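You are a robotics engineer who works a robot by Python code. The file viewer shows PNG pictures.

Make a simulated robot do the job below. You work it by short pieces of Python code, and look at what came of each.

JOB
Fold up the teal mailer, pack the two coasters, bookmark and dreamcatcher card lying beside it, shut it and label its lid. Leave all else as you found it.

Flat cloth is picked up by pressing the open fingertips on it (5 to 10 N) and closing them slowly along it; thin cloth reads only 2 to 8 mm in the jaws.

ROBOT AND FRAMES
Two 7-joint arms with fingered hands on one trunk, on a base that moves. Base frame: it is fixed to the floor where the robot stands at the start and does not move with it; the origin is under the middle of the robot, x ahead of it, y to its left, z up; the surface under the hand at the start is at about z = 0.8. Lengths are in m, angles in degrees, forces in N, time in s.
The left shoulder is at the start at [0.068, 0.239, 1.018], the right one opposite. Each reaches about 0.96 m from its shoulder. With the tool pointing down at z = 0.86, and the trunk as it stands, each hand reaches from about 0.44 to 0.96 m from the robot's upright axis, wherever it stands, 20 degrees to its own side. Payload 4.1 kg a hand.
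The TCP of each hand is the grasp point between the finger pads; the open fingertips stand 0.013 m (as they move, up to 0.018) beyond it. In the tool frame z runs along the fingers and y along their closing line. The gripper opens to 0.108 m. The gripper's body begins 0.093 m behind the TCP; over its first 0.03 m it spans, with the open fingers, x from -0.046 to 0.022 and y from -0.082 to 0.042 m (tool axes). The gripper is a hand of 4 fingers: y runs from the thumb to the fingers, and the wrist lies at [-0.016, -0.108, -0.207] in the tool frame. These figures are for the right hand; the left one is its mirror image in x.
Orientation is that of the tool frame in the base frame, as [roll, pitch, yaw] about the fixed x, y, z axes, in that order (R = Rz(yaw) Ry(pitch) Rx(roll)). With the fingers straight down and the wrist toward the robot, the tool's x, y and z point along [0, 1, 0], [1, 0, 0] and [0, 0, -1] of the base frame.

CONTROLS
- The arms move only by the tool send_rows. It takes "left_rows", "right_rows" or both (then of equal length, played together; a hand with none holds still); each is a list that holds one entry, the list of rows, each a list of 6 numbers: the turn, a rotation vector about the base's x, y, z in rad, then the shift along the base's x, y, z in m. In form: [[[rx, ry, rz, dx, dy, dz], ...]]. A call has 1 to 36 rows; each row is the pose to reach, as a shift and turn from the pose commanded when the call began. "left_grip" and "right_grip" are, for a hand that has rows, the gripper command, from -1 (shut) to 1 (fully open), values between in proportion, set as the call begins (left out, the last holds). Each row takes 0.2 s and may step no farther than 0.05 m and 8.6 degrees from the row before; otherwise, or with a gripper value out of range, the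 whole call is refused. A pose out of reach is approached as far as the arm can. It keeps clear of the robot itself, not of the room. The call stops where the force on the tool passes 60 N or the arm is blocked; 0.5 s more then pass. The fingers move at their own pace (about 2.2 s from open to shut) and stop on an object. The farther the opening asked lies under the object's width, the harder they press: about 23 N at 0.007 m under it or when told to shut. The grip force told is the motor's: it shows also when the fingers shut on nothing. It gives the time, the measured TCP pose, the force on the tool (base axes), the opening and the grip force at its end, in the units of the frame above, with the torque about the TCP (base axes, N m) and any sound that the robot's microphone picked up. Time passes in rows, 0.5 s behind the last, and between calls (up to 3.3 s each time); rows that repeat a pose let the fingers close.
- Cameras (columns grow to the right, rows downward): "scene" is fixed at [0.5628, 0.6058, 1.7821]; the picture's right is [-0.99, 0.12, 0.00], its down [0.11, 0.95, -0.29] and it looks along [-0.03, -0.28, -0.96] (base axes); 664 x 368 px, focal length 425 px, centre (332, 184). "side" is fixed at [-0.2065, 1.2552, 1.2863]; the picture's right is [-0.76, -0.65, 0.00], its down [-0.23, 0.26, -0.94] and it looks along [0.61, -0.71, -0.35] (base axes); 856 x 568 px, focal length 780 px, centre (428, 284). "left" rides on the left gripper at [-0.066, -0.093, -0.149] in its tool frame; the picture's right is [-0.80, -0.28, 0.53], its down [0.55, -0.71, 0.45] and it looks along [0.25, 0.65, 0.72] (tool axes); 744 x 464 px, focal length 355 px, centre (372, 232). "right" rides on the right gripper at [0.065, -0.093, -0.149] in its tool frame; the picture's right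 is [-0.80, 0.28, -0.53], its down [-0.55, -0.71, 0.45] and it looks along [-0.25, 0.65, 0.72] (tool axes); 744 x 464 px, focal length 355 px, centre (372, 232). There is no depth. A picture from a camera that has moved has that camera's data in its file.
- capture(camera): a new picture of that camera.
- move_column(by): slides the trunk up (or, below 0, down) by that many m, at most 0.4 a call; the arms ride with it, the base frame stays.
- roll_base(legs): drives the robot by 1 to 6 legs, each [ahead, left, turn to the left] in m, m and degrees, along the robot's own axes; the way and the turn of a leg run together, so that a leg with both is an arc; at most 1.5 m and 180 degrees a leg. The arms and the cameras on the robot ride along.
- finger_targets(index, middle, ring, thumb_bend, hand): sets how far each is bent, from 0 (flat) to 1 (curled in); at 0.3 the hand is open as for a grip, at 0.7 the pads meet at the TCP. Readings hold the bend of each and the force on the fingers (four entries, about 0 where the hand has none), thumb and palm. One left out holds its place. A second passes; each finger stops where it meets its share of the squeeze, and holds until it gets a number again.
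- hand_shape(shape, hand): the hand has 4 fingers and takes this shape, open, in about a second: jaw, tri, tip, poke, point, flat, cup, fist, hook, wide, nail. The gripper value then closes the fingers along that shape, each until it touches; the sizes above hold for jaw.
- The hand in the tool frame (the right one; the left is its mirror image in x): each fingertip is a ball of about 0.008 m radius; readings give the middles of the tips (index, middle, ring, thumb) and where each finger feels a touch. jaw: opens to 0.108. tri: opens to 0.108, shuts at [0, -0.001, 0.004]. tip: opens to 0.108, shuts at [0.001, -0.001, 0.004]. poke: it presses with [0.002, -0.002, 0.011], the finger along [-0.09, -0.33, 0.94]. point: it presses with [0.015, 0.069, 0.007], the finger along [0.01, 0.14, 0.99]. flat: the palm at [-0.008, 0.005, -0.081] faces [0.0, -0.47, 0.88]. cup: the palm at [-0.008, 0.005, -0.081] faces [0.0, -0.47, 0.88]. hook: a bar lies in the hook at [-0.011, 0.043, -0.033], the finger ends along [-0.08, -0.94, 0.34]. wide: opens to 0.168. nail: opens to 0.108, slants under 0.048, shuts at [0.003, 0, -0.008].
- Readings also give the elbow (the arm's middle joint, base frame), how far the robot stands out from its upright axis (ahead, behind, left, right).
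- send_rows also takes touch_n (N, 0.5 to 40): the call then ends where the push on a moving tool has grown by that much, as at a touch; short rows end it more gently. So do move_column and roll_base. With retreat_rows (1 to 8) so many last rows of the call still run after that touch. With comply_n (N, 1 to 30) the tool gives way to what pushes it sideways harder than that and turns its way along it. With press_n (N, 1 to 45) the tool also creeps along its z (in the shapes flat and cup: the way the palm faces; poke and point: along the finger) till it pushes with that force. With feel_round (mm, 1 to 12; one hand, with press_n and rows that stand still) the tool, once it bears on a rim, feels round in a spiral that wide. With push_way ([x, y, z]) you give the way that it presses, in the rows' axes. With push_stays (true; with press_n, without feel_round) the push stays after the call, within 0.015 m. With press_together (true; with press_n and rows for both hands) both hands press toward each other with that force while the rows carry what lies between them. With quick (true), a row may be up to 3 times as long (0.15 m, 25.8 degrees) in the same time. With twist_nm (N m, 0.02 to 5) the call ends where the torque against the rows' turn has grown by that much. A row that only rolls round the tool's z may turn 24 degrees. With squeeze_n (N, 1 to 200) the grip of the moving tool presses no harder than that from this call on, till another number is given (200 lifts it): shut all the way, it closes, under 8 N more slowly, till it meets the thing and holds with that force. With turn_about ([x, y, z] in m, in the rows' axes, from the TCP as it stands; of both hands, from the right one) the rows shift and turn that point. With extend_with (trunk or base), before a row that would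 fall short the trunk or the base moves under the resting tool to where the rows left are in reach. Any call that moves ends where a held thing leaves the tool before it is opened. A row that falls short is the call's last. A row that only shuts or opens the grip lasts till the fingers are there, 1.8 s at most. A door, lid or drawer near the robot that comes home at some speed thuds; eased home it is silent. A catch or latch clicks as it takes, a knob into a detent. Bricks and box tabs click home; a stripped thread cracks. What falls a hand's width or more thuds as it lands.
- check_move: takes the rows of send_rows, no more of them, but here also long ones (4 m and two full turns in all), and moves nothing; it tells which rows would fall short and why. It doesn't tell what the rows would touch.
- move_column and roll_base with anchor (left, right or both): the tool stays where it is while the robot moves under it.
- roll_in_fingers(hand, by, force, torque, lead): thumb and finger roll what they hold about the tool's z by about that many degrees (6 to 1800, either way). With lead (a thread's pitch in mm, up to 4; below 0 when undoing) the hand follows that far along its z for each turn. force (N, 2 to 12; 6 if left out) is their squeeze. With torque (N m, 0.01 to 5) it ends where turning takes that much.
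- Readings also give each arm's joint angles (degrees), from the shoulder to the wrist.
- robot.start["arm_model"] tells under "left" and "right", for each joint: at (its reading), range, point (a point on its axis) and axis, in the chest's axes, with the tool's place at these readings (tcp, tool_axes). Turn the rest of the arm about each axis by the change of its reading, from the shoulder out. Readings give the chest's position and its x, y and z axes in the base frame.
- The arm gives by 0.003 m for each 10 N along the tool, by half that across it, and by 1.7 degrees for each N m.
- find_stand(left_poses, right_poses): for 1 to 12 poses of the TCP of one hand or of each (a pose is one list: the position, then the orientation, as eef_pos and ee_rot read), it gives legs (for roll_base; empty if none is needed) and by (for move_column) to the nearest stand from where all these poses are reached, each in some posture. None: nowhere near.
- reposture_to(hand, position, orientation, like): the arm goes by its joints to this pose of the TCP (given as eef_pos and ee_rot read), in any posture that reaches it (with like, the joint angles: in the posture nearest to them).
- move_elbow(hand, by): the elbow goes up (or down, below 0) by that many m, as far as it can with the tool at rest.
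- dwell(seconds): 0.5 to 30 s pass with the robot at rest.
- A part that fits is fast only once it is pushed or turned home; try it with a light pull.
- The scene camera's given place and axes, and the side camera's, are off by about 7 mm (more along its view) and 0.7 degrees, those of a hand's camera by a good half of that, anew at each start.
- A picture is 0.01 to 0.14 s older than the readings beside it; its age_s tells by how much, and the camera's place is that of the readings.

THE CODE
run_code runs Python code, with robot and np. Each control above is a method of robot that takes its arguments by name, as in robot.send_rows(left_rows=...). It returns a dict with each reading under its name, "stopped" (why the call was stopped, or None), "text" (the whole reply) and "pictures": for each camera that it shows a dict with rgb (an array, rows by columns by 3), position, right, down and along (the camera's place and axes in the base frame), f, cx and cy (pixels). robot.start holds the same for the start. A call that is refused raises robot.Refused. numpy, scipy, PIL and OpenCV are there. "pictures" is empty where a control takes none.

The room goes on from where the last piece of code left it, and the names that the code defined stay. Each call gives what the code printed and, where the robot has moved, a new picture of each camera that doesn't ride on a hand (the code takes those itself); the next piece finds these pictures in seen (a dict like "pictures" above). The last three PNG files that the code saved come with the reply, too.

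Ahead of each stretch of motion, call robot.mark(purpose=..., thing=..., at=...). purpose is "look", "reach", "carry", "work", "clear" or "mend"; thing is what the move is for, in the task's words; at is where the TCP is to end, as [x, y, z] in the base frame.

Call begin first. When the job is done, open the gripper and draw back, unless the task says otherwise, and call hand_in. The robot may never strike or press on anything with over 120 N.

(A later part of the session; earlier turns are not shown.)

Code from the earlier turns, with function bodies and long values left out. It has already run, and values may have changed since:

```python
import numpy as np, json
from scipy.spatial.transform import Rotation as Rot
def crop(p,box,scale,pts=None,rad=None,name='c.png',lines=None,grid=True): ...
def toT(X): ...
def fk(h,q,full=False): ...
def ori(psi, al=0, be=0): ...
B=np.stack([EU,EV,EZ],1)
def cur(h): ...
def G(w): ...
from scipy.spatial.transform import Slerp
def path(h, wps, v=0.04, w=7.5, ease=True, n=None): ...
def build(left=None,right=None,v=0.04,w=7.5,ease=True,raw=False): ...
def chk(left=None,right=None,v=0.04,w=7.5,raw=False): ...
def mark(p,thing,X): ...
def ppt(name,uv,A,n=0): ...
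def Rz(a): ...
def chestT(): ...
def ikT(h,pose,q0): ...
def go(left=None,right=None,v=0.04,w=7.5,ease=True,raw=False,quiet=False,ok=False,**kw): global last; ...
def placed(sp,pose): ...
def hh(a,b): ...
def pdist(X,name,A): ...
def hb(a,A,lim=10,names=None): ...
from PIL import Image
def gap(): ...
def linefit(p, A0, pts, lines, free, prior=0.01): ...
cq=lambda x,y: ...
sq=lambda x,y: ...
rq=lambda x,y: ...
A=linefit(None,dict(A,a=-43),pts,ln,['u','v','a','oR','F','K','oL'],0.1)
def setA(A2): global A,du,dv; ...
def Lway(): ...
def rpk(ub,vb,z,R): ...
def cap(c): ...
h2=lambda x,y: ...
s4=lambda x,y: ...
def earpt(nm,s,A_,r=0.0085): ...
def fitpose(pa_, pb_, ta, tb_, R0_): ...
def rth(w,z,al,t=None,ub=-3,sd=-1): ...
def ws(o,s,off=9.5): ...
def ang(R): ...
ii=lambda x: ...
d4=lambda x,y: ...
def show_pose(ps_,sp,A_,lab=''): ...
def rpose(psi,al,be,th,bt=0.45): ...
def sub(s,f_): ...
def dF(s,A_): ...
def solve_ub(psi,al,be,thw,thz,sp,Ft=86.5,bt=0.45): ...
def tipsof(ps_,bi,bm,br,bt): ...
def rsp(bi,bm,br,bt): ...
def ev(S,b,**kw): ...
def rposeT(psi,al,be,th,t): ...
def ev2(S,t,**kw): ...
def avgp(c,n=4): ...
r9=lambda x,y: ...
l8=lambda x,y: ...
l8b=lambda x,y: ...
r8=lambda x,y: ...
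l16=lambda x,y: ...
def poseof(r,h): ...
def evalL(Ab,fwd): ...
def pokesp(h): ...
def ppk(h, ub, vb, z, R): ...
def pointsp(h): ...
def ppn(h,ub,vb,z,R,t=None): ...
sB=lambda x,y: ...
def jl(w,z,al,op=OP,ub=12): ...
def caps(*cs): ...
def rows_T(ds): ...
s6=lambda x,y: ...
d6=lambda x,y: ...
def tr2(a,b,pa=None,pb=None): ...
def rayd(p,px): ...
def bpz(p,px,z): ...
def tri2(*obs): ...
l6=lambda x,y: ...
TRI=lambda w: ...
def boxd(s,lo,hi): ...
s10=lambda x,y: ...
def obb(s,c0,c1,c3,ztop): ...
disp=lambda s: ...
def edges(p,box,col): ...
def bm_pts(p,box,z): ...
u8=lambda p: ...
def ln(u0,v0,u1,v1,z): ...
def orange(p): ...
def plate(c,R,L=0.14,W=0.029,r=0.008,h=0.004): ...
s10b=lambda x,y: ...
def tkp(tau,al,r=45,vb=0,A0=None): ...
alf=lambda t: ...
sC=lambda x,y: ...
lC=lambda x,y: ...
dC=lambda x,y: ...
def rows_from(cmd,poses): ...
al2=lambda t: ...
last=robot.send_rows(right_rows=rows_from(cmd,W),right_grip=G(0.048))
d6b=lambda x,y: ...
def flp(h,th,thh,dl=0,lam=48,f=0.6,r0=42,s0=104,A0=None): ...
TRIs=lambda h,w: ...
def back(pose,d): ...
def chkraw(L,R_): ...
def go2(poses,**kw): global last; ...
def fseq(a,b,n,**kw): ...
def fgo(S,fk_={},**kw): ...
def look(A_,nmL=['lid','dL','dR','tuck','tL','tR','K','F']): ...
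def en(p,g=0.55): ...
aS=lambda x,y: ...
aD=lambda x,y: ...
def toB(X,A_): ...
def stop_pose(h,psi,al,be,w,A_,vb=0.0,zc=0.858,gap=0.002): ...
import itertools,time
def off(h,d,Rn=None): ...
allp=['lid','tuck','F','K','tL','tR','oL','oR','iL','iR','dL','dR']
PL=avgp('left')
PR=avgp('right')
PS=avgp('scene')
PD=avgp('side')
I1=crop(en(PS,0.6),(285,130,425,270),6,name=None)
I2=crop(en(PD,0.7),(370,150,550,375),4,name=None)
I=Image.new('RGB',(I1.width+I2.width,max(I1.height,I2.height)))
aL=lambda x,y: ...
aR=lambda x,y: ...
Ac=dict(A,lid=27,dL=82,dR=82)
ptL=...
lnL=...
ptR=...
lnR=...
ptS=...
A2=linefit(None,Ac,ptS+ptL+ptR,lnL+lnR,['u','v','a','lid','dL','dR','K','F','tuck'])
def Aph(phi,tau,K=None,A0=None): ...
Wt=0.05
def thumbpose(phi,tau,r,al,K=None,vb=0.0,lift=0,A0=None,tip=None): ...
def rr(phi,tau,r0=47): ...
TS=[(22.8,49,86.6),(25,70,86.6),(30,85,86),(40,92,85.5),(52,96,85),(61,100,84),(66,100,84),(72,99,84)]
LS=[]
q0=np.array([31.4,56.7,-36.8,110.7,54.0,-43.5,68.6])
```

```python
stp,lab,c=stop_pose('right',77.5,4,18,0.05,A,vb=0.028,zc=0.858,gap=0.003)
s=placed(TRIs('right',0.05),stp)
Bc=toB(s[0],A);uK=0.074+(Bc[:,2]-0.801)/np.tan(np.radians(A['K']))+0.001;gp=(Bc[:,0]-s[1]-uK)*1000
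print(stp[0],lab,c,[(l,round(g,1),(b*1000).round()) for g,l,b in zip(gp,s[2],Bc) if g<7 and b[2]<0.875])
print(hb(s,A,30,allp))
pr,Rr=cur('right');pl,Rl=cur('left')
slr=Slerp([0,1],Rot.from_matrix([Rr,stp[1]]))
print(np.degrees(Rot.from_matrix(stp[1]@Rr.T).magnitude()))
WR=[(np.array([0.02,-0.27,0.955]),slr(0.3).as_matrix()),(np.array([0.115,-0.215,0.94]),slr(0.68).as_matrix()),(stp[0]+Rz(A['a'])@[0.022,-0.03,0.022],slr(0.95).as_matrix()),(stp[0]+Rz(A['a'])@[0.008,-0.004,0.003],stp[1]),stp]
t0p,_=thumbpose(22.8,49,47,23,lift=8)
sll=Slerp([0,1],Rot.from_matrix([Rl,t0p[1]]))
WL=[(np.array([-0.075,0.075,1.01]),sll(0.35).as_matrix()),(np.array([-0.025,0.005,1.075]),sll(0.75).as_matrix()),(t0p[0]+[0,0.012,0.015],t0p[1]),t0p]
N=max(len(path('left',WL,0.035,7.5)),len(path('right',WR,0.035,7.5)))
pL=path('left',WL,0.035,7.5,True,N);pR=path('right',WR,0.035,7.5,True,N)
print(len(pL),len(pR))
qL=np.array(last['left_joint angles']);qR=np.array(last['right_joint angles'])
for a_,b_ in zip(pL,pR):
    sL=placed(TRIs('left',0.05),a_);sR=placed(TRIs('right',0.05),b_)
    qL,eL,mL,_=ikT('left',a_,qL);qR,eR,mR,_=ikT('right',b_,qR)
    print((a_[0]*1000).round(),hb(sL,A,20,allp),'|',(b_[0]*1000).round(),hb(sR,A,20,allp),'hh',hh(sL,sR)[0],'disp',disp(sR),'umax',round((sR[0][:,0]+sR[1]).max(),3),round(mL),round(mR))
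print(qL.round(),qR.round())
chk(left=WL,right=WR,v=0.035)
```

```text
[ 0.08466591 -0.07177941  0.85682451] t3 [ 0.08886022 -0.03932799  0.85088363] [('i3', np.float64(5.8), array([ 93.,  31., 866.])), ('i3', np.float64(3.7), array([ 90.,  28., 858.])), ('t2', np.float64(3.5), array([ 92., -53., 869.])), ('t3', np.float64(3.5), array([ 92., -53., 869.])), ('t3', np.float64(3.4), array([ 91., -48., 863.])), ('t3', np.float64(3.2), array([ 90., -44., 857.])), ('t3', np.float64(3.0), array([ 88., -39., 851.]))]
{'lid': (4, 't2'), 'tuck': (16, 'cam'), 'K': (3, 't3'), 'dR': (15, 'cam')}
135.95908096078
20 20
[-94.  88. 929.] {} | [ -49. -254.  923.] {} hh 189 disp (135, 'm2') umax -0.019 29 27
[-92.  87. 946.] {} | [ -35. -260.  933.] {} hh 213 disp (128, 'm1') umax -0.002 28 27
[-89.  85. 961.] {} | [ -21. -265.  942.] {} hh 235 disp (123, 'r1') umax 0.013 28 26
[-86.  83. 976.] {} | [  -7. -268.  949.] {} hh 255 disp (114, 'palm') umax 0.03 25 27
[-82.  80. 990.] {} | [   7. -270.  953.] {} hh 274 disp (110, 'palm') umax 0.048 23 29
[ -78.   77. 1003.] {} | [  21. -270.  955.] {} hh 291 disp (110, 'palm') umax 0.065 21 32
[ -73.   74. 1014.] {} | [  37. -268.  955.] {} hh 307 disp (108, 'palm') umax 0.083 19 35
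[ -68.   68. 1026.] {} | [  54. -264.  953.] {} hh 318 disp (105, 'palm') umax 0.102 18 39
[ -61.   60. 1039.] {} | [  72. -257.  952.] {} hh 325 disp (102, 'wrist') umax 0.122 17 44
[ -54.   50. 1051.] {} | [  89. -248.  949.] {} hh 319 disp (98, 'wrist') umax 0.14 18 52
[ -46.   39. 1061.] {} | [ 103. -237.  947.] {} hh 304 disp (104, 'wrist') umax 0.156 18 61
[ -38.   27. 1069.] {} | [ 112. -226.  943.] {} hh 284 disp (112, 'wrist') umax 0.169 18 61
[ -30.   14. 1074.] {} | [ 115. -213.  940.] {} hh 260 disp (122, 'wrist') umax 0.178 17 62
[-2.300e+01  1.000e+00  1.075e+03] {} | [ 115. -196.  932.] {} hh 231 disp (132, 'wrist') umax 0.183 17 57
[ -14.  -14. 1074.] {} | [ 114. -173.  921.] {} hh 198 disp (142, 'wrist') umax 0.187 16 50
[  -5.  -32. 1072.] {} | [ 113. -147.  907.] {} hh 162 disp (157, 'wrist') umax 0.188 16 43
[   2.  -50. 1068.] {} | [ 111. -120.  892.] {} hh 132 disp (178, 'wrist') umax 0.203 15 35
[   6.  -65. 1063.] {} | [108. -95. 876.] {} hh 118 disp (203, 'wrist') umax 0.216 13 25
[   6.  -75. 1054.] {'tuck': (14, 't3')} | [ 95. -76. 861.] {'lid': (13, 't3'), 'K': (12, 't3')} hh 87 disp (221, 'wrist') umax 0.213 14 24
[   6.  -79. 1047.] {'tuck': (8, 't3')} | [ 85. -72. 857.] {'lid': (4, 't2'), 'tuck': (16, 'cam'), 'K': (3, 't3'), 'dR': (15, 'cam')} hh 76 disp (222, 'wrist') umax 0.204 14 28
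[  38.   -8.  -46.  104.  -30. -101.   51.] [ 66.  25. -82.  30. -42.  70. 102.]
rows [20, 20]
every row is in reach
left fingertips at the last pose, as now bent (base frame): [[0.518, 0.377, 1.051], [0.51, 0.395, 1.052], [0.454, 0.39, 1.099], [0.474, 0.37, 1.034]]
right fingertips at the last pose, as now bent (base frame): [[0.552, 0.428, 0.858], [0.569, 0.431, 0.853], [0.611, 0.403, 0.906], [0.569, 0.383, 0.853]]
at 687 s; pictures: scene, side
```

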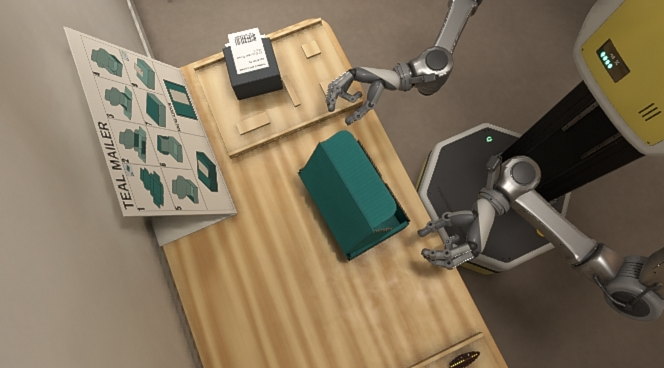

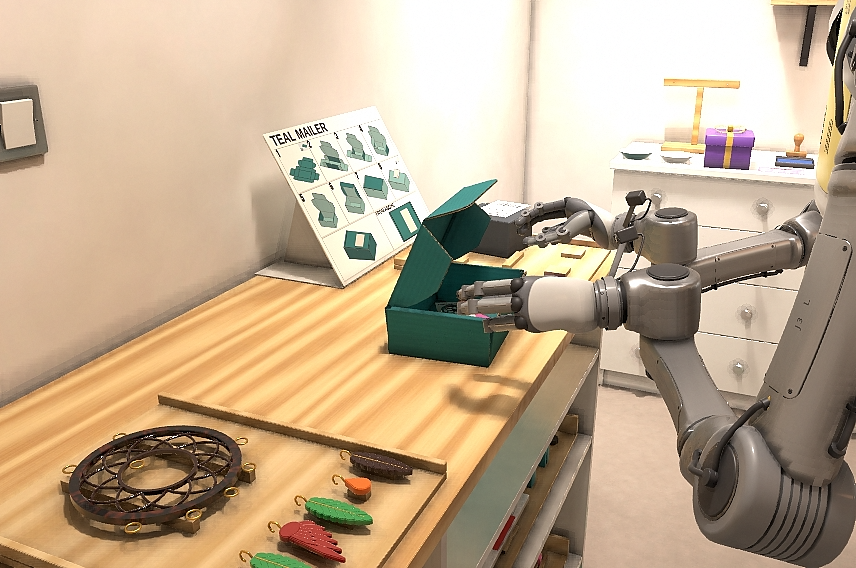

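```python
def armsp(h,q):
    c,C=chestT();x,R,pj,ax=fk(h,np.array(q,float),True)
    W_=lambda p:toT(c+C@p);D_=lambda d:B.T@C@d
    el=W_(pj[3]);wr=toT(c+C@(x+R@np.array([-0.016*(1 if h=='right' else -1),-0.108,-0.207])));a6=D_(ax[5]);S_=[]
    for t in np.linspace(0,1,9): S_.append((el*(1-t)+wr*t,0.062-0.012*t,'fore'))
    for t in (-0.06,-0.03,0.03,0.06): S_.append((wr+a6*t,0.045,'w6'+('+' if t>0 else '-')))
    return np.array([s[0] for s in S_]),np.array([s[1] for s in S_]),[s[2] for s in S_],el,wr,a6
for h in ('left','right'):
    s=armsp(h,last[h+'_joint angles']);print(h,s[3].round(3),s[4].round(3),s[5].round(2),toT(last[h+'_elbow']).round(3))
for (psi,al,be,vb) in ((77.5,4,18,0.028),(80,14,16,0.015),(82,20,15,0.01)):
    ps,lab,c=stop_pose('right',psi,al,be,0.05,A,vb=vb,zc=0.858,gap=0.003)
    s=placed(TRIs('right',0.05),ps)
    Bc=toB(s[0],A);uK=0.074+(Bc[:,2]-0.801)/np.tan(np.radians(A['K']))+0.001;gp=(Bc[:,0]-s[1]-uK)*1000
    print(psi,al,be,[(l,round(float(g),1),(b*1000).round().tolist()) for g,l,b in zip(gp,s[2],Bc) if g<6 and b[2]<0.875])
    for q0 in ([62,24,-48,49,100,-80,-51],[66,25,-82,30,-42,70,102],[45,10,0,50,60,-80,-50],[80,30,-100,50,120,-70,-40]):
        q,e,m,el=ikT('right',ps,q0);sa=armsp('right',q)
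        print('  ',q.round(),round(e,3),'el',(sa[3]*1000).round(),'wr',(sa[4]*1000).round(),sa[5].round(2),[min([v[0] for v in hb(sa[:3],A_,200,['lid','tuck']).values()]) for A_ in (Aph(23,49),Aph(42,92))],hh(sa[:3],LS[3][0])[0])
```

```text
left [-0.456  0.344  0.896] [-0.326  0.042  0.945] [-0.07 -0.07 -0.99] [-0.457  0.345  0.893]
right [-0.554 -0.464  0.942] [-0.293 -0.257  0.94 ] [0.1  0.06 0.99] [-0.553 -0.464  0.943]
77.5 4 18 [('i3', 5.8, [93.0, 31.0, 866.0]), ('i3', 3.7, [90.0, 28.0, 858.0]), ('t2', 3.5, [92.0, -53.0, 869.0]), ('t3', 3.5, [92.0, -53.0, 869.0]), ('t3', 3.4, [91.0, -48.0, 863.0]), ('t3', 3.2, [90.0, -44.0, 857.0]), ('t3', 3.0, [88.0, -39.0, 851.0])]
   [ 59.  24. -45.  55.  98. -77. -49.] 0.0 el [-172. -316. 1101.] wr [ 146. -202. 1041.] [ 0.4  -0.62 -0.67] [34, 62] 64
   [ 66.  25. -81.  30. -42.  71. 102.] 0.0 el [-158. -307. 1130.] wr [ 146. -202. 1041.] [0.09 0.73 0.67] [39, 70] 65
   [ 57.  23. -42.  55.  95. -79. -49.] 0.0 el [-175. -312. 1093.] wr [ 146. -202. 1041.] [ 0.4  -0.62 -0.67] [32, 58] 59
   [ 59.  25. -47.  55. 100. -76. -49.] 0.0 el [-171. -318. 1105.] wr [ 146. -202. 1041.] [ 0.39 -0.62 -0.67] [36, 64] 66
80 14 16 [('i3', 4.9, [92.0, 17.0, 866.0]), ('i3', 3.4, [89.0, 15.0, 858.0]), ('t2', 3.2, [92.0, -71.0, 867.0]), ('t2', 3.0, [90.0, -67.0, 857.0]), ('t3', 3.0, [90.0, -67.0, 857.0]), ('t3', 3.2, [90.0, -61.0, 851.0]), ('t3', 3.4, [89.0, -56.0, 846.0]), ('t3', 3.6, [88.0, -50.0, 840.0])]
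   [ 54.  25. -36.  55. 100. -77. -57.] 0.0 el [-190. -331. 1076.] wr [ 137. -243. 1015.] [ 0.3  -0.55 -0.78] [46, 64] 78
   [ 62.  28. -78.  32. -35.  70.  93.] 0.0 el [-171. -330. 1110.] wr [ 137. -243. 1015.] [0.22 0.61 0.76] [50, 72] 81
   [ 53.  23. -33.  55.  97. -79. -57.] 0.0 el [-192. -326. 1070.] wr [ 137. -243. 1015.] [ 0.3  -0.55 -0.78] [44, 61] 74
   [ 54.  25. -38.  55. 101. -76. -58.] 0.0 el [-188. -333. 1079.] wr [ 137. -243. 1015.] [ 0.29 -0.55 -0.78] [47, 65] 80
82 20 15 [('i3', 4.2, [91.0, 11.0, 867.0]), ('i3', 3.0, [89.0, 10.0, 858.0]), ('t2', 3.7, [93.0, -81.0, 868.0]), ('t2', 3.8, [92.0, -76.0, 859.0]), ('t2', 3.8, [91.0, -71.0, 849.0]), ('t3', 3.8, [91.0, -71.0, 849.0]), ('t3', 4.1, [90.0, -65.0, 844.0]), ('t3', 4.4, [90.0, -59.0, 839.0]), ('t3', 4.7, [89.0, -53.0, 834.0])]
   [ 52.  23. -31.  52. 101. -79. -64.] 0.0 el [-195. -328. 1066.] wr [ 135. -263.  996.] [ 0.21 -0.5  -0.84] [55, 66] 78
   [ 60.  27. -79.  29. -29.  72.  86.] 0.0 el [-177. -329. 1099.] wr [ 135. -263.  996.] [0.31 0.53 0.79] [58, 73] 80
   [ 51.  22. -28.  52.  98. -80. -64.] 0.0 el [-197. -324. 1062.] wr [ 135. -263.  996.] [ 0.22 -0.5  -0.84] [54, 64] 75
   [ 52.  24. -32.  52. 102. -79. -64.] 0.0 el [-194. -330. 1068.] wr [ 135. -263.  996.] [ 0.21 -0.5  -0.84] [56, 67] 80
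at 687 s; pictures: none, as the robot has not moved
```

```python
stp,lab,c=stop_pose('right',80,14,16,0.05,A,vb=0.028,zc=0.858,gap=0.0035)
slr=Slerp([0,1],Rot.from_matrix([Rr,stp[1]]))
WR=[(np.array([0.02,-0.265,0.95]),slr(0.3).as_matrix()),(np.array([0.11,-0.21,0.93]),slr(0.68).as_matrix()),(stp[0]+Rz(A['a'])@[0.02,-0.03,0.02],slr(0.96).as_matrix()),(stp[0]+Rz(A['a'])@[0.008,-0.004,0.003],stp[1]),stp]
N=max(len(path('left',WL,0.035,7.5)),len(path('right',WR,0.035,7.5)))
pL=path('left',WL,0.035,7.5,True,N);pR=path('right',WR,0.035,7.5,True,N)
qR=np.array(last['right_joint angles']);bad=False
for a_,b_ in zip(pL,pR):
    sL=placed(TRIs('left',0.05),a_);sR=placed(TRIs('right',0.05),b_)
    qR,eR,mR,_=ikT('right',b_,qR);sa=armsp('right',qR)
    o=hb(sR,A,20,allp);o2=hb(sa[:3],A,30,allp)
    if o or o2: print((b_[0]*1000).round(),o,o2)
r=robot.check_move(**build(WL,WR,0.035,7.5));print(r['text'][:60])
if 'every row is in reach' in r['text']:
    mark('reach','tuck flap of the teal mailer',t0p[0])
    go(left=WL,right=WR,v=0.035,left_grip=G(0.05),right_grip=G(0.05))
    look(A)
    print(last['left_fingertips'],last['right_fingertips'])
```

```text
[ 109. -145.  898.] {'lid': (15, 't3'), 'K': (15, 't3'), 'oR': (18, 't3'), 'dR': (15, 't3')} {}
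[ 108. -120.  884.] {'lid': (16, 't3'), 'K': (16, 't3'), 'dR': (17, 't3')} {}
[107. -95. 869.] {'lid': (20, 't2'), 'K': (20, 't2')} {}
[ 95. -76. 856.] {'lid': (13, 't2'), 'K': (13, 't2')} {}
[ 85. -71. 852.] {'lid': (4, 't2'), 'K': (4, 't2'), 'dR': (12, 'cam')} {}
every row is in reach
left fingertips at the last pose, as n
t 692.0 stopped: None
  left T [   6.2  -79.4 1046.2] rot [157.1, 0.2, 112.6] F [-0.6 -0.1 -0.6] w 0.0489 ff [0.0, 0.0, 0.0, 0.1, 0.0, 0.0] q [49.4, 5.0, -58.4, 108.0, -14.1, -109.0, 70.3]
  right T [ 83.8 -72.8 852.9] rot [165.9, -16.6, -167.6] F [0.4 0.4 0.1] w 0.0481 ff [0.1, 0.1, 0.0, 0.0, 0.2, 0.2] q [55.0, 23.6, -46.8, 32.2, -67.0, 76.4, 99.8]
[[-0.0097, 0.0326, 0.0042], [0.0093, 0.0329, 0.0034], [0.0266, -0.0069, -0.0595], [0.0026, -0.0327, 0.0039]] [[0.0093, 0.0331, 0.0034], [-0.0094, 0.033, 0.0041], [-0.0273, -0.0083, -0.0595], [-0.0037, -0.0331, 0.0028]]
at 692 s; pictures: scene, side, a.png, b.png, c.png
```

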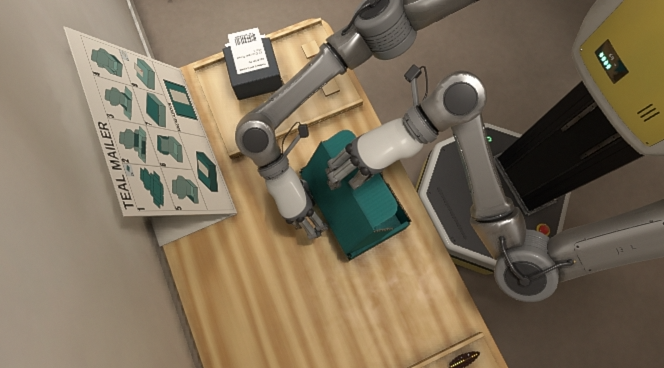

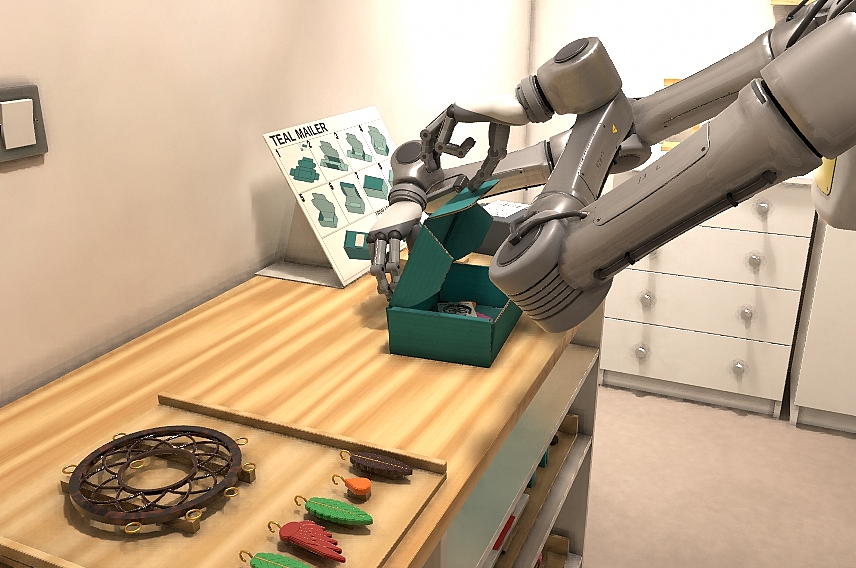

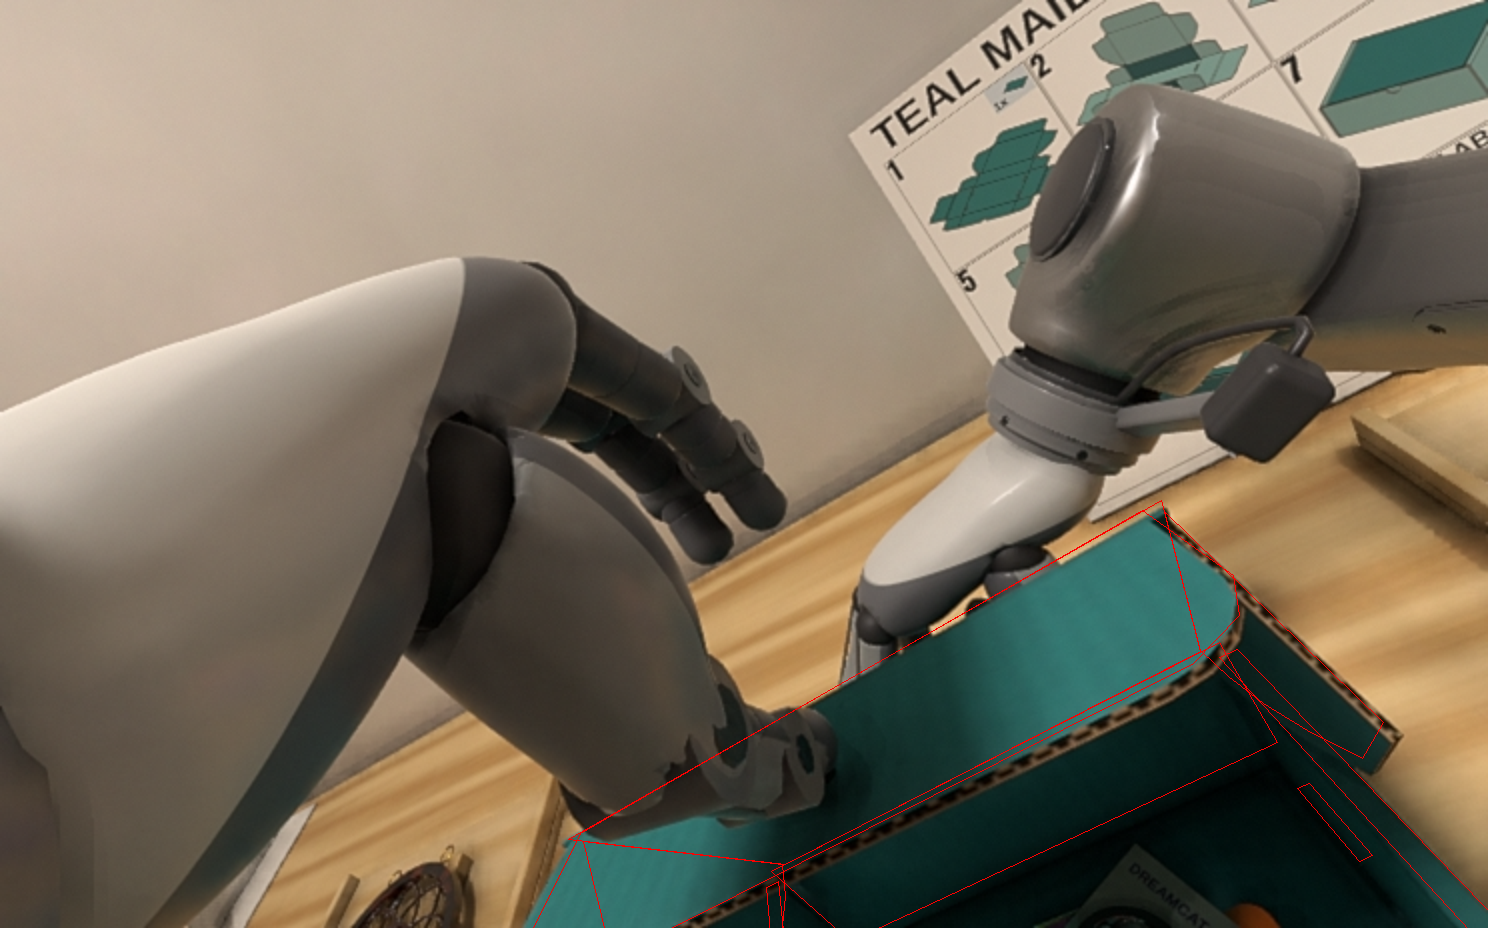

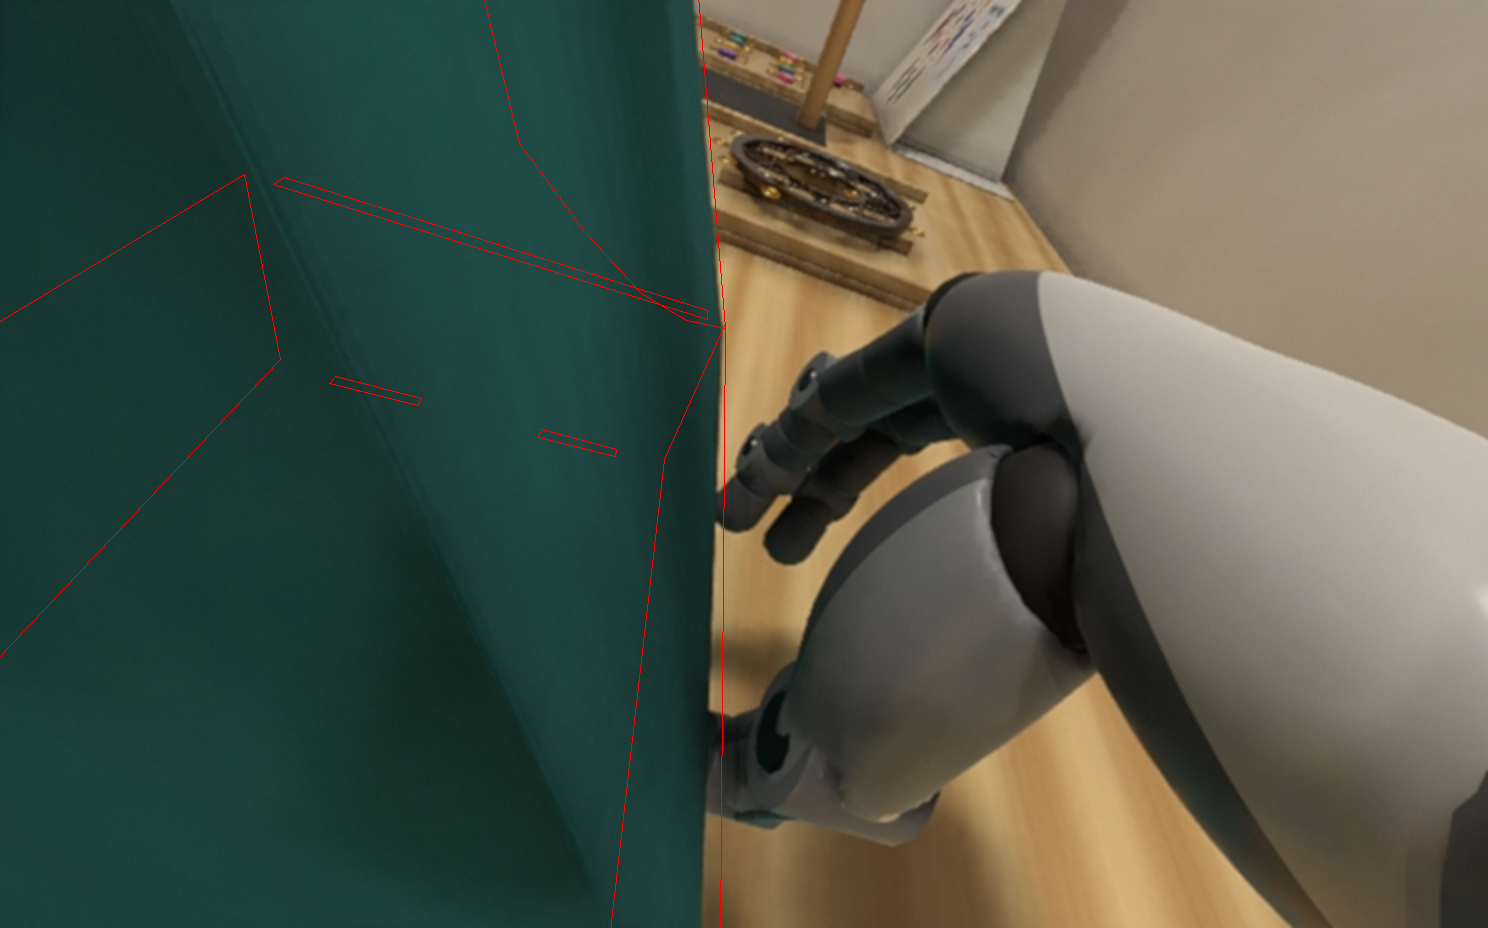

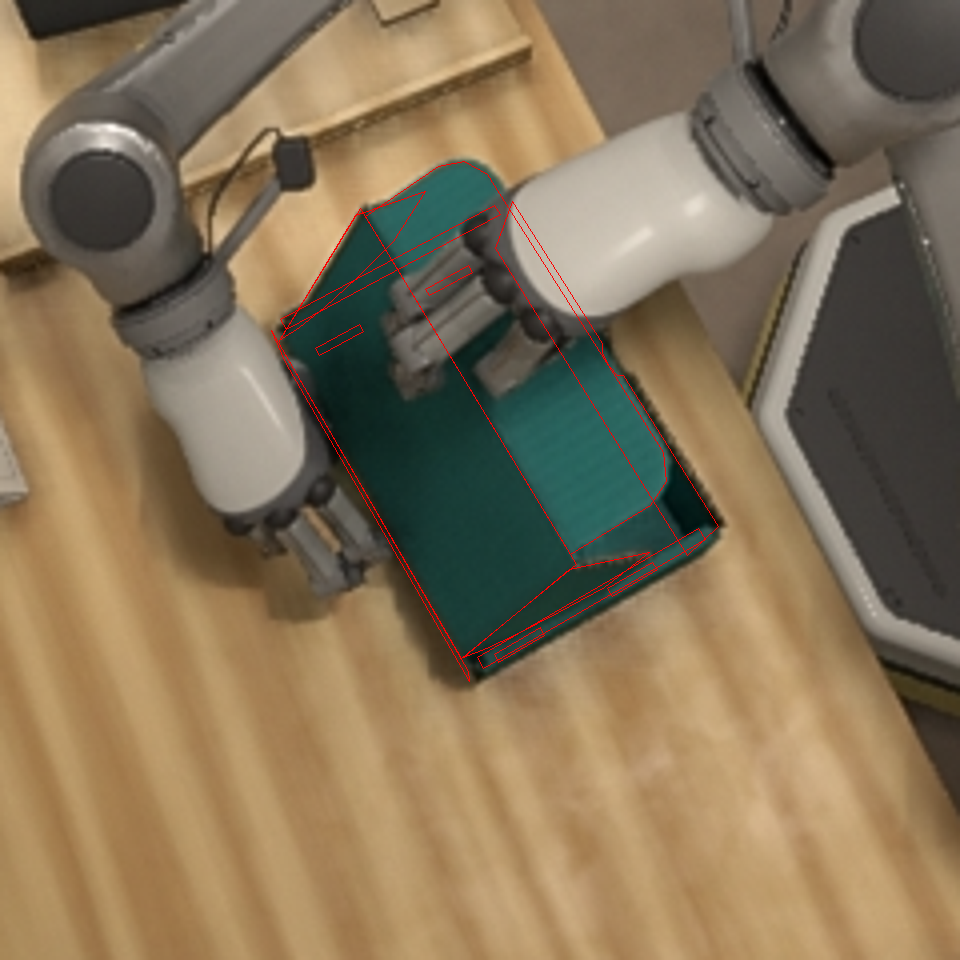

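```python
setA(dict(A,u=-0.0085))
CM={h:cur(h) for h in ('left','right')}
tipL=[0.0026,-0.0327,0.0039]
TS=[(22.8,49,86.6),(23.2,57,86.6),(24.5,68,86.6),(27,78,86.4),(30.5,85,86),(35,89,85.8),(40,92,85.5),(45,94,85.3),(50,96,85),(54,98,84.7),(57,99,84.5)]
PSQ=[thumbpose(phi,tau,rr(phi,tau,46),23,K,tip=tipL)[0] for phi,tau,K in TS]
print([(p[0]*1000).round().tolist() for p in PSQ])
r=robot.check_move(left_rows=rows_from(CM['left'],PSQ));print(r['text'][:60])
if 'every row is in reach' in r['text']:
    mark('work','tuck flap of the teal mailer',PSQ[-1][0])
    go2({'left':PSQ})
    look(Aph(*TS[-1]))
    print(last['left_fingertips'])
```

```text
[[1.0, -76.0, 1041.0], [-1.0, -76.0, 1034.0], [-5.0, -77.0, 1024.0], [-9.0, -77.0, 1012.0], [-14.0, -78.0, 1000.0], [-20.0, -78.0, 989.0], [-27.0, -79.0, 977.0], [-33.0, -80.0, 965.0], [-37.0, -80.0, 953.0], [-40.0, -80.0, 943.0], [-42.0, -80.0, 936.0]]
every row is in reach
left fingertips at the last pose, as n
t 694.7 stopped: None
  left T [-42.4 -79.3 946.8] rot [155.2, -0.3, 112.9] F [-5.1  2.3 17.4] w 0.0558 ff [7.8, 8.8, 10.6, 0.0, 3.4, 0.1] q [39.7, 6.9, -70.4, 106.3, -23.7, -104.2, 79.3]
     touch T [[-5.1, -85.4, 957.5], [-8.5, -67.1, 958.7], [-39.1, -49.2, 985.5], [-62.4, -78.9, 940.2]]
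  right T [ 82.6 -72.7 853.2] rot [166.0, -16.2, -167.4] F [-1.1  0.   0.4] w 0.0506 ff [0.0, 0.0, 0.0, 0.0, 0.0, 0.0] q [55.0, 23.5, -46.8, 31.9, -67.1, 76.3, 99.5]
    left dev [-0.6  1.1 10.9] torque [ 0.07 -1.1   0.35] gf 7.2 bend [0.45, 0.45, 1.0, 0.55]
[[-0.0099, 0.0424, 0.0044], [0.0092, 0.0423, 0.0046], [0.0273, -0.007, -0.0707], [0.0015, -0.0259, 0.0026]]
at 695 s; pictures: scene, side, a.png, b.png, c.png
```

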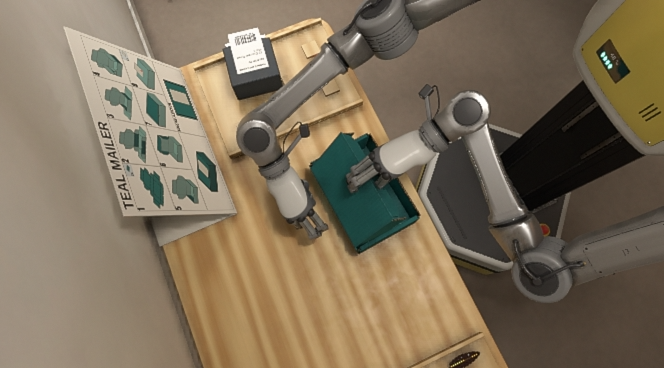

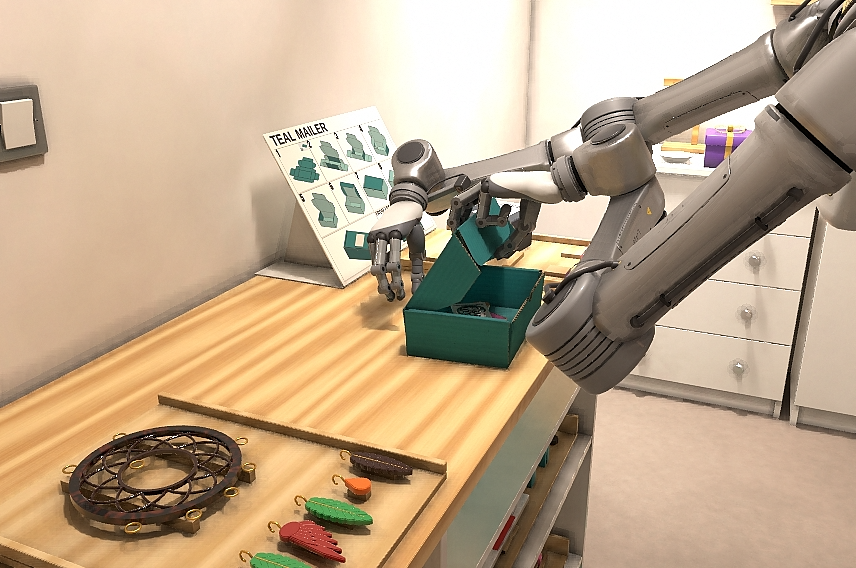

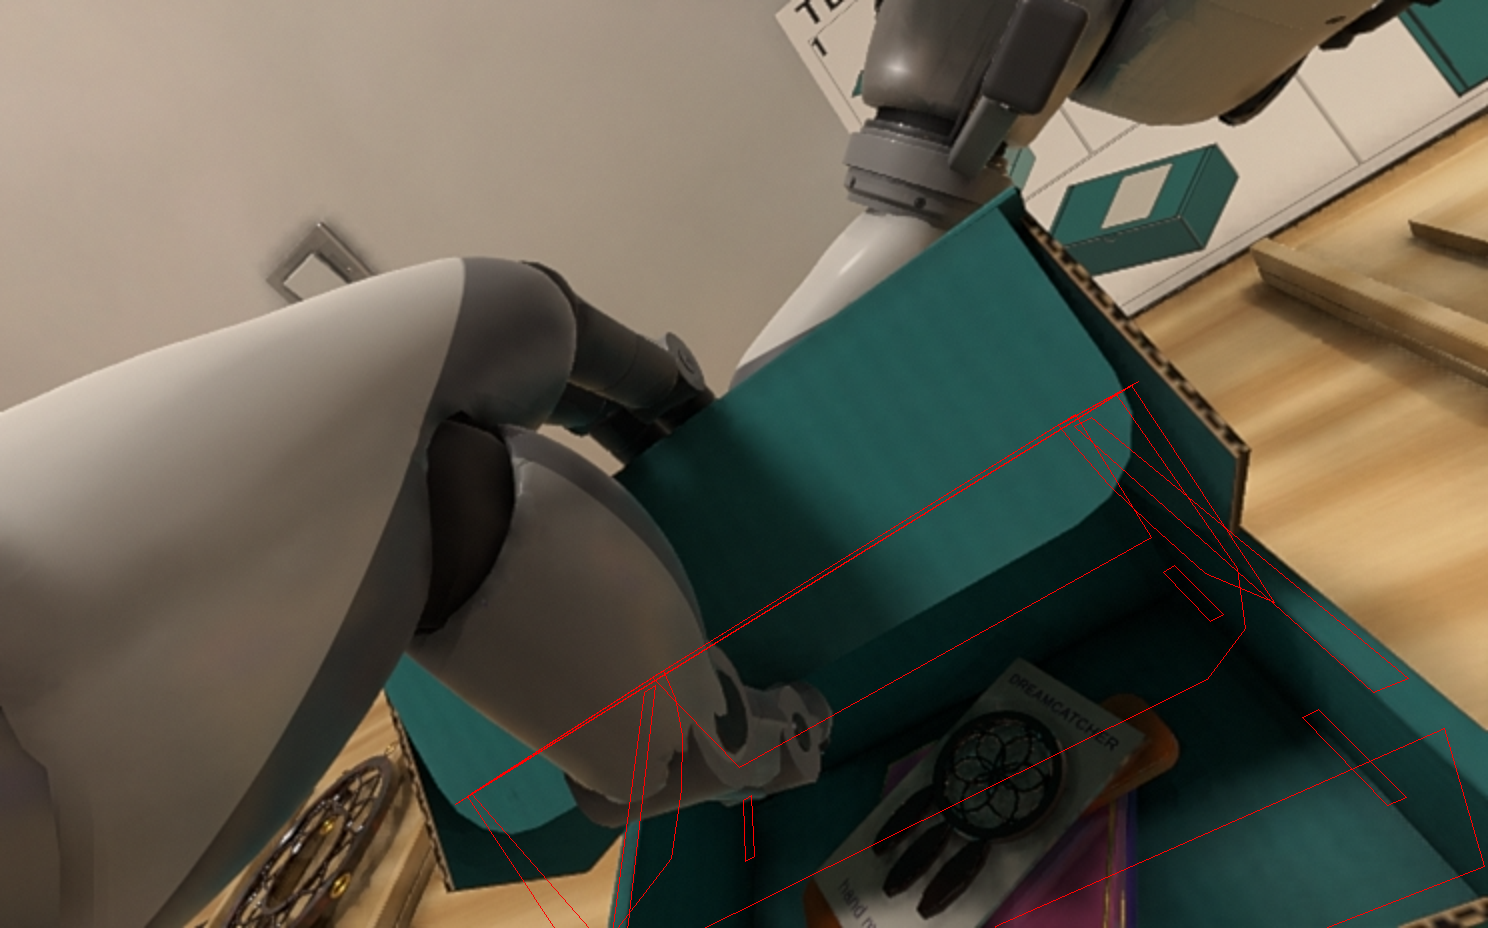

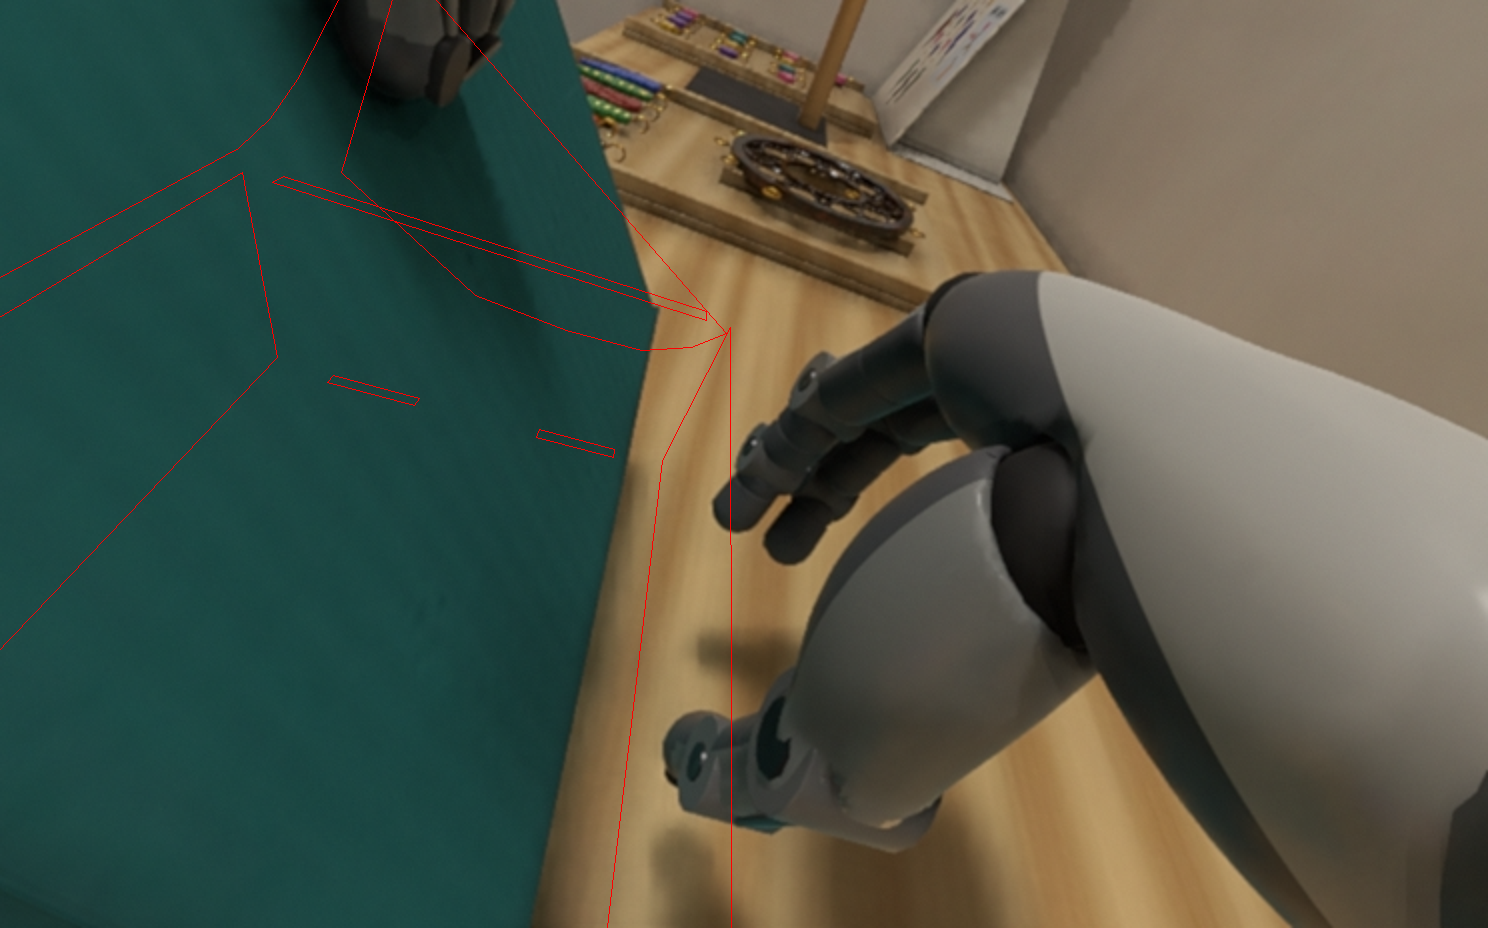

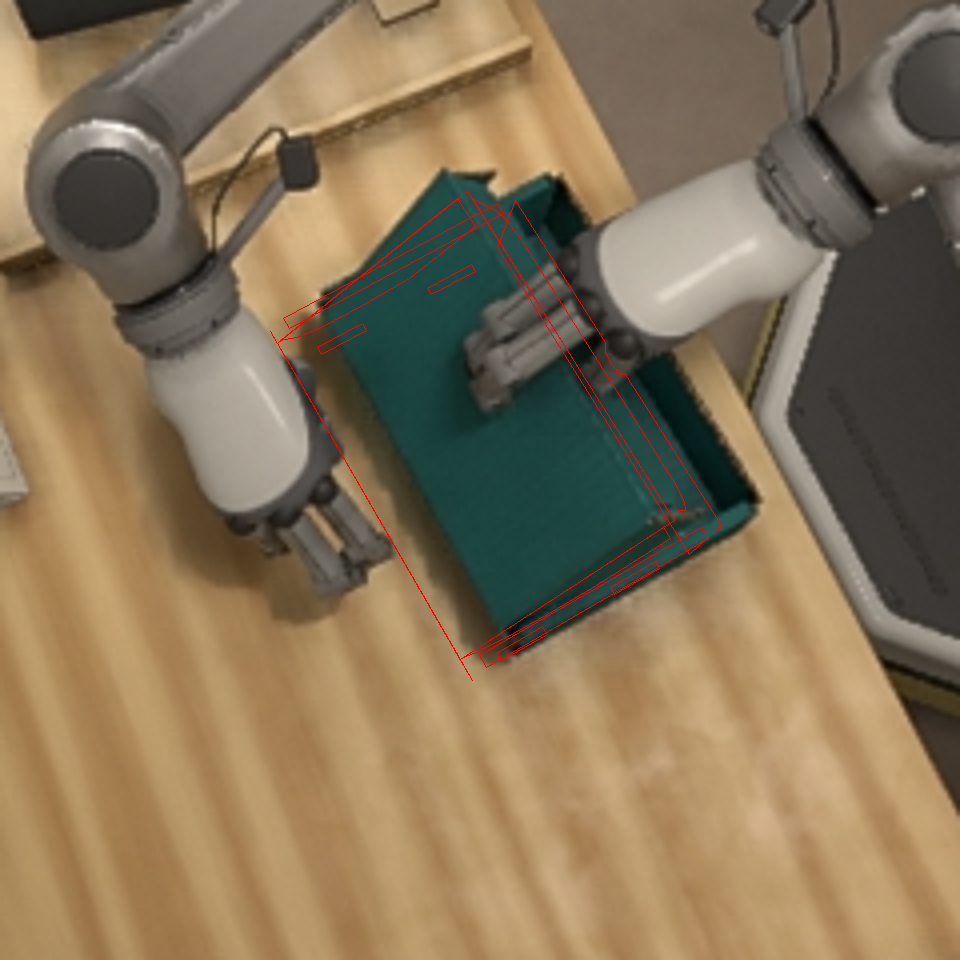

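```python
PL=avgp('left');PR=avgp('right');PS=avgp('scene');PD=avgp('side')
crop(en(PL,0.45),(480,80,744,400),4,name='a.png')
crop(en(PL,0.45),(170,320,380,464),5,name='b.png')
I1=crop(en(PS,0.6),(295,120,435,260),6,name=None);I2=crop(en(PD,0.7),(385,180,565,375),5,name=None)
I=Image.new('RGB',(I1.width+I2.width,max(I1.height,I2.height)));I.paste(I1,(0,0));I.paste(I2,(I1.width,0));I.save('c.png')
```

```text
at 695 s; pictures: a.png, b.png, c.png
```

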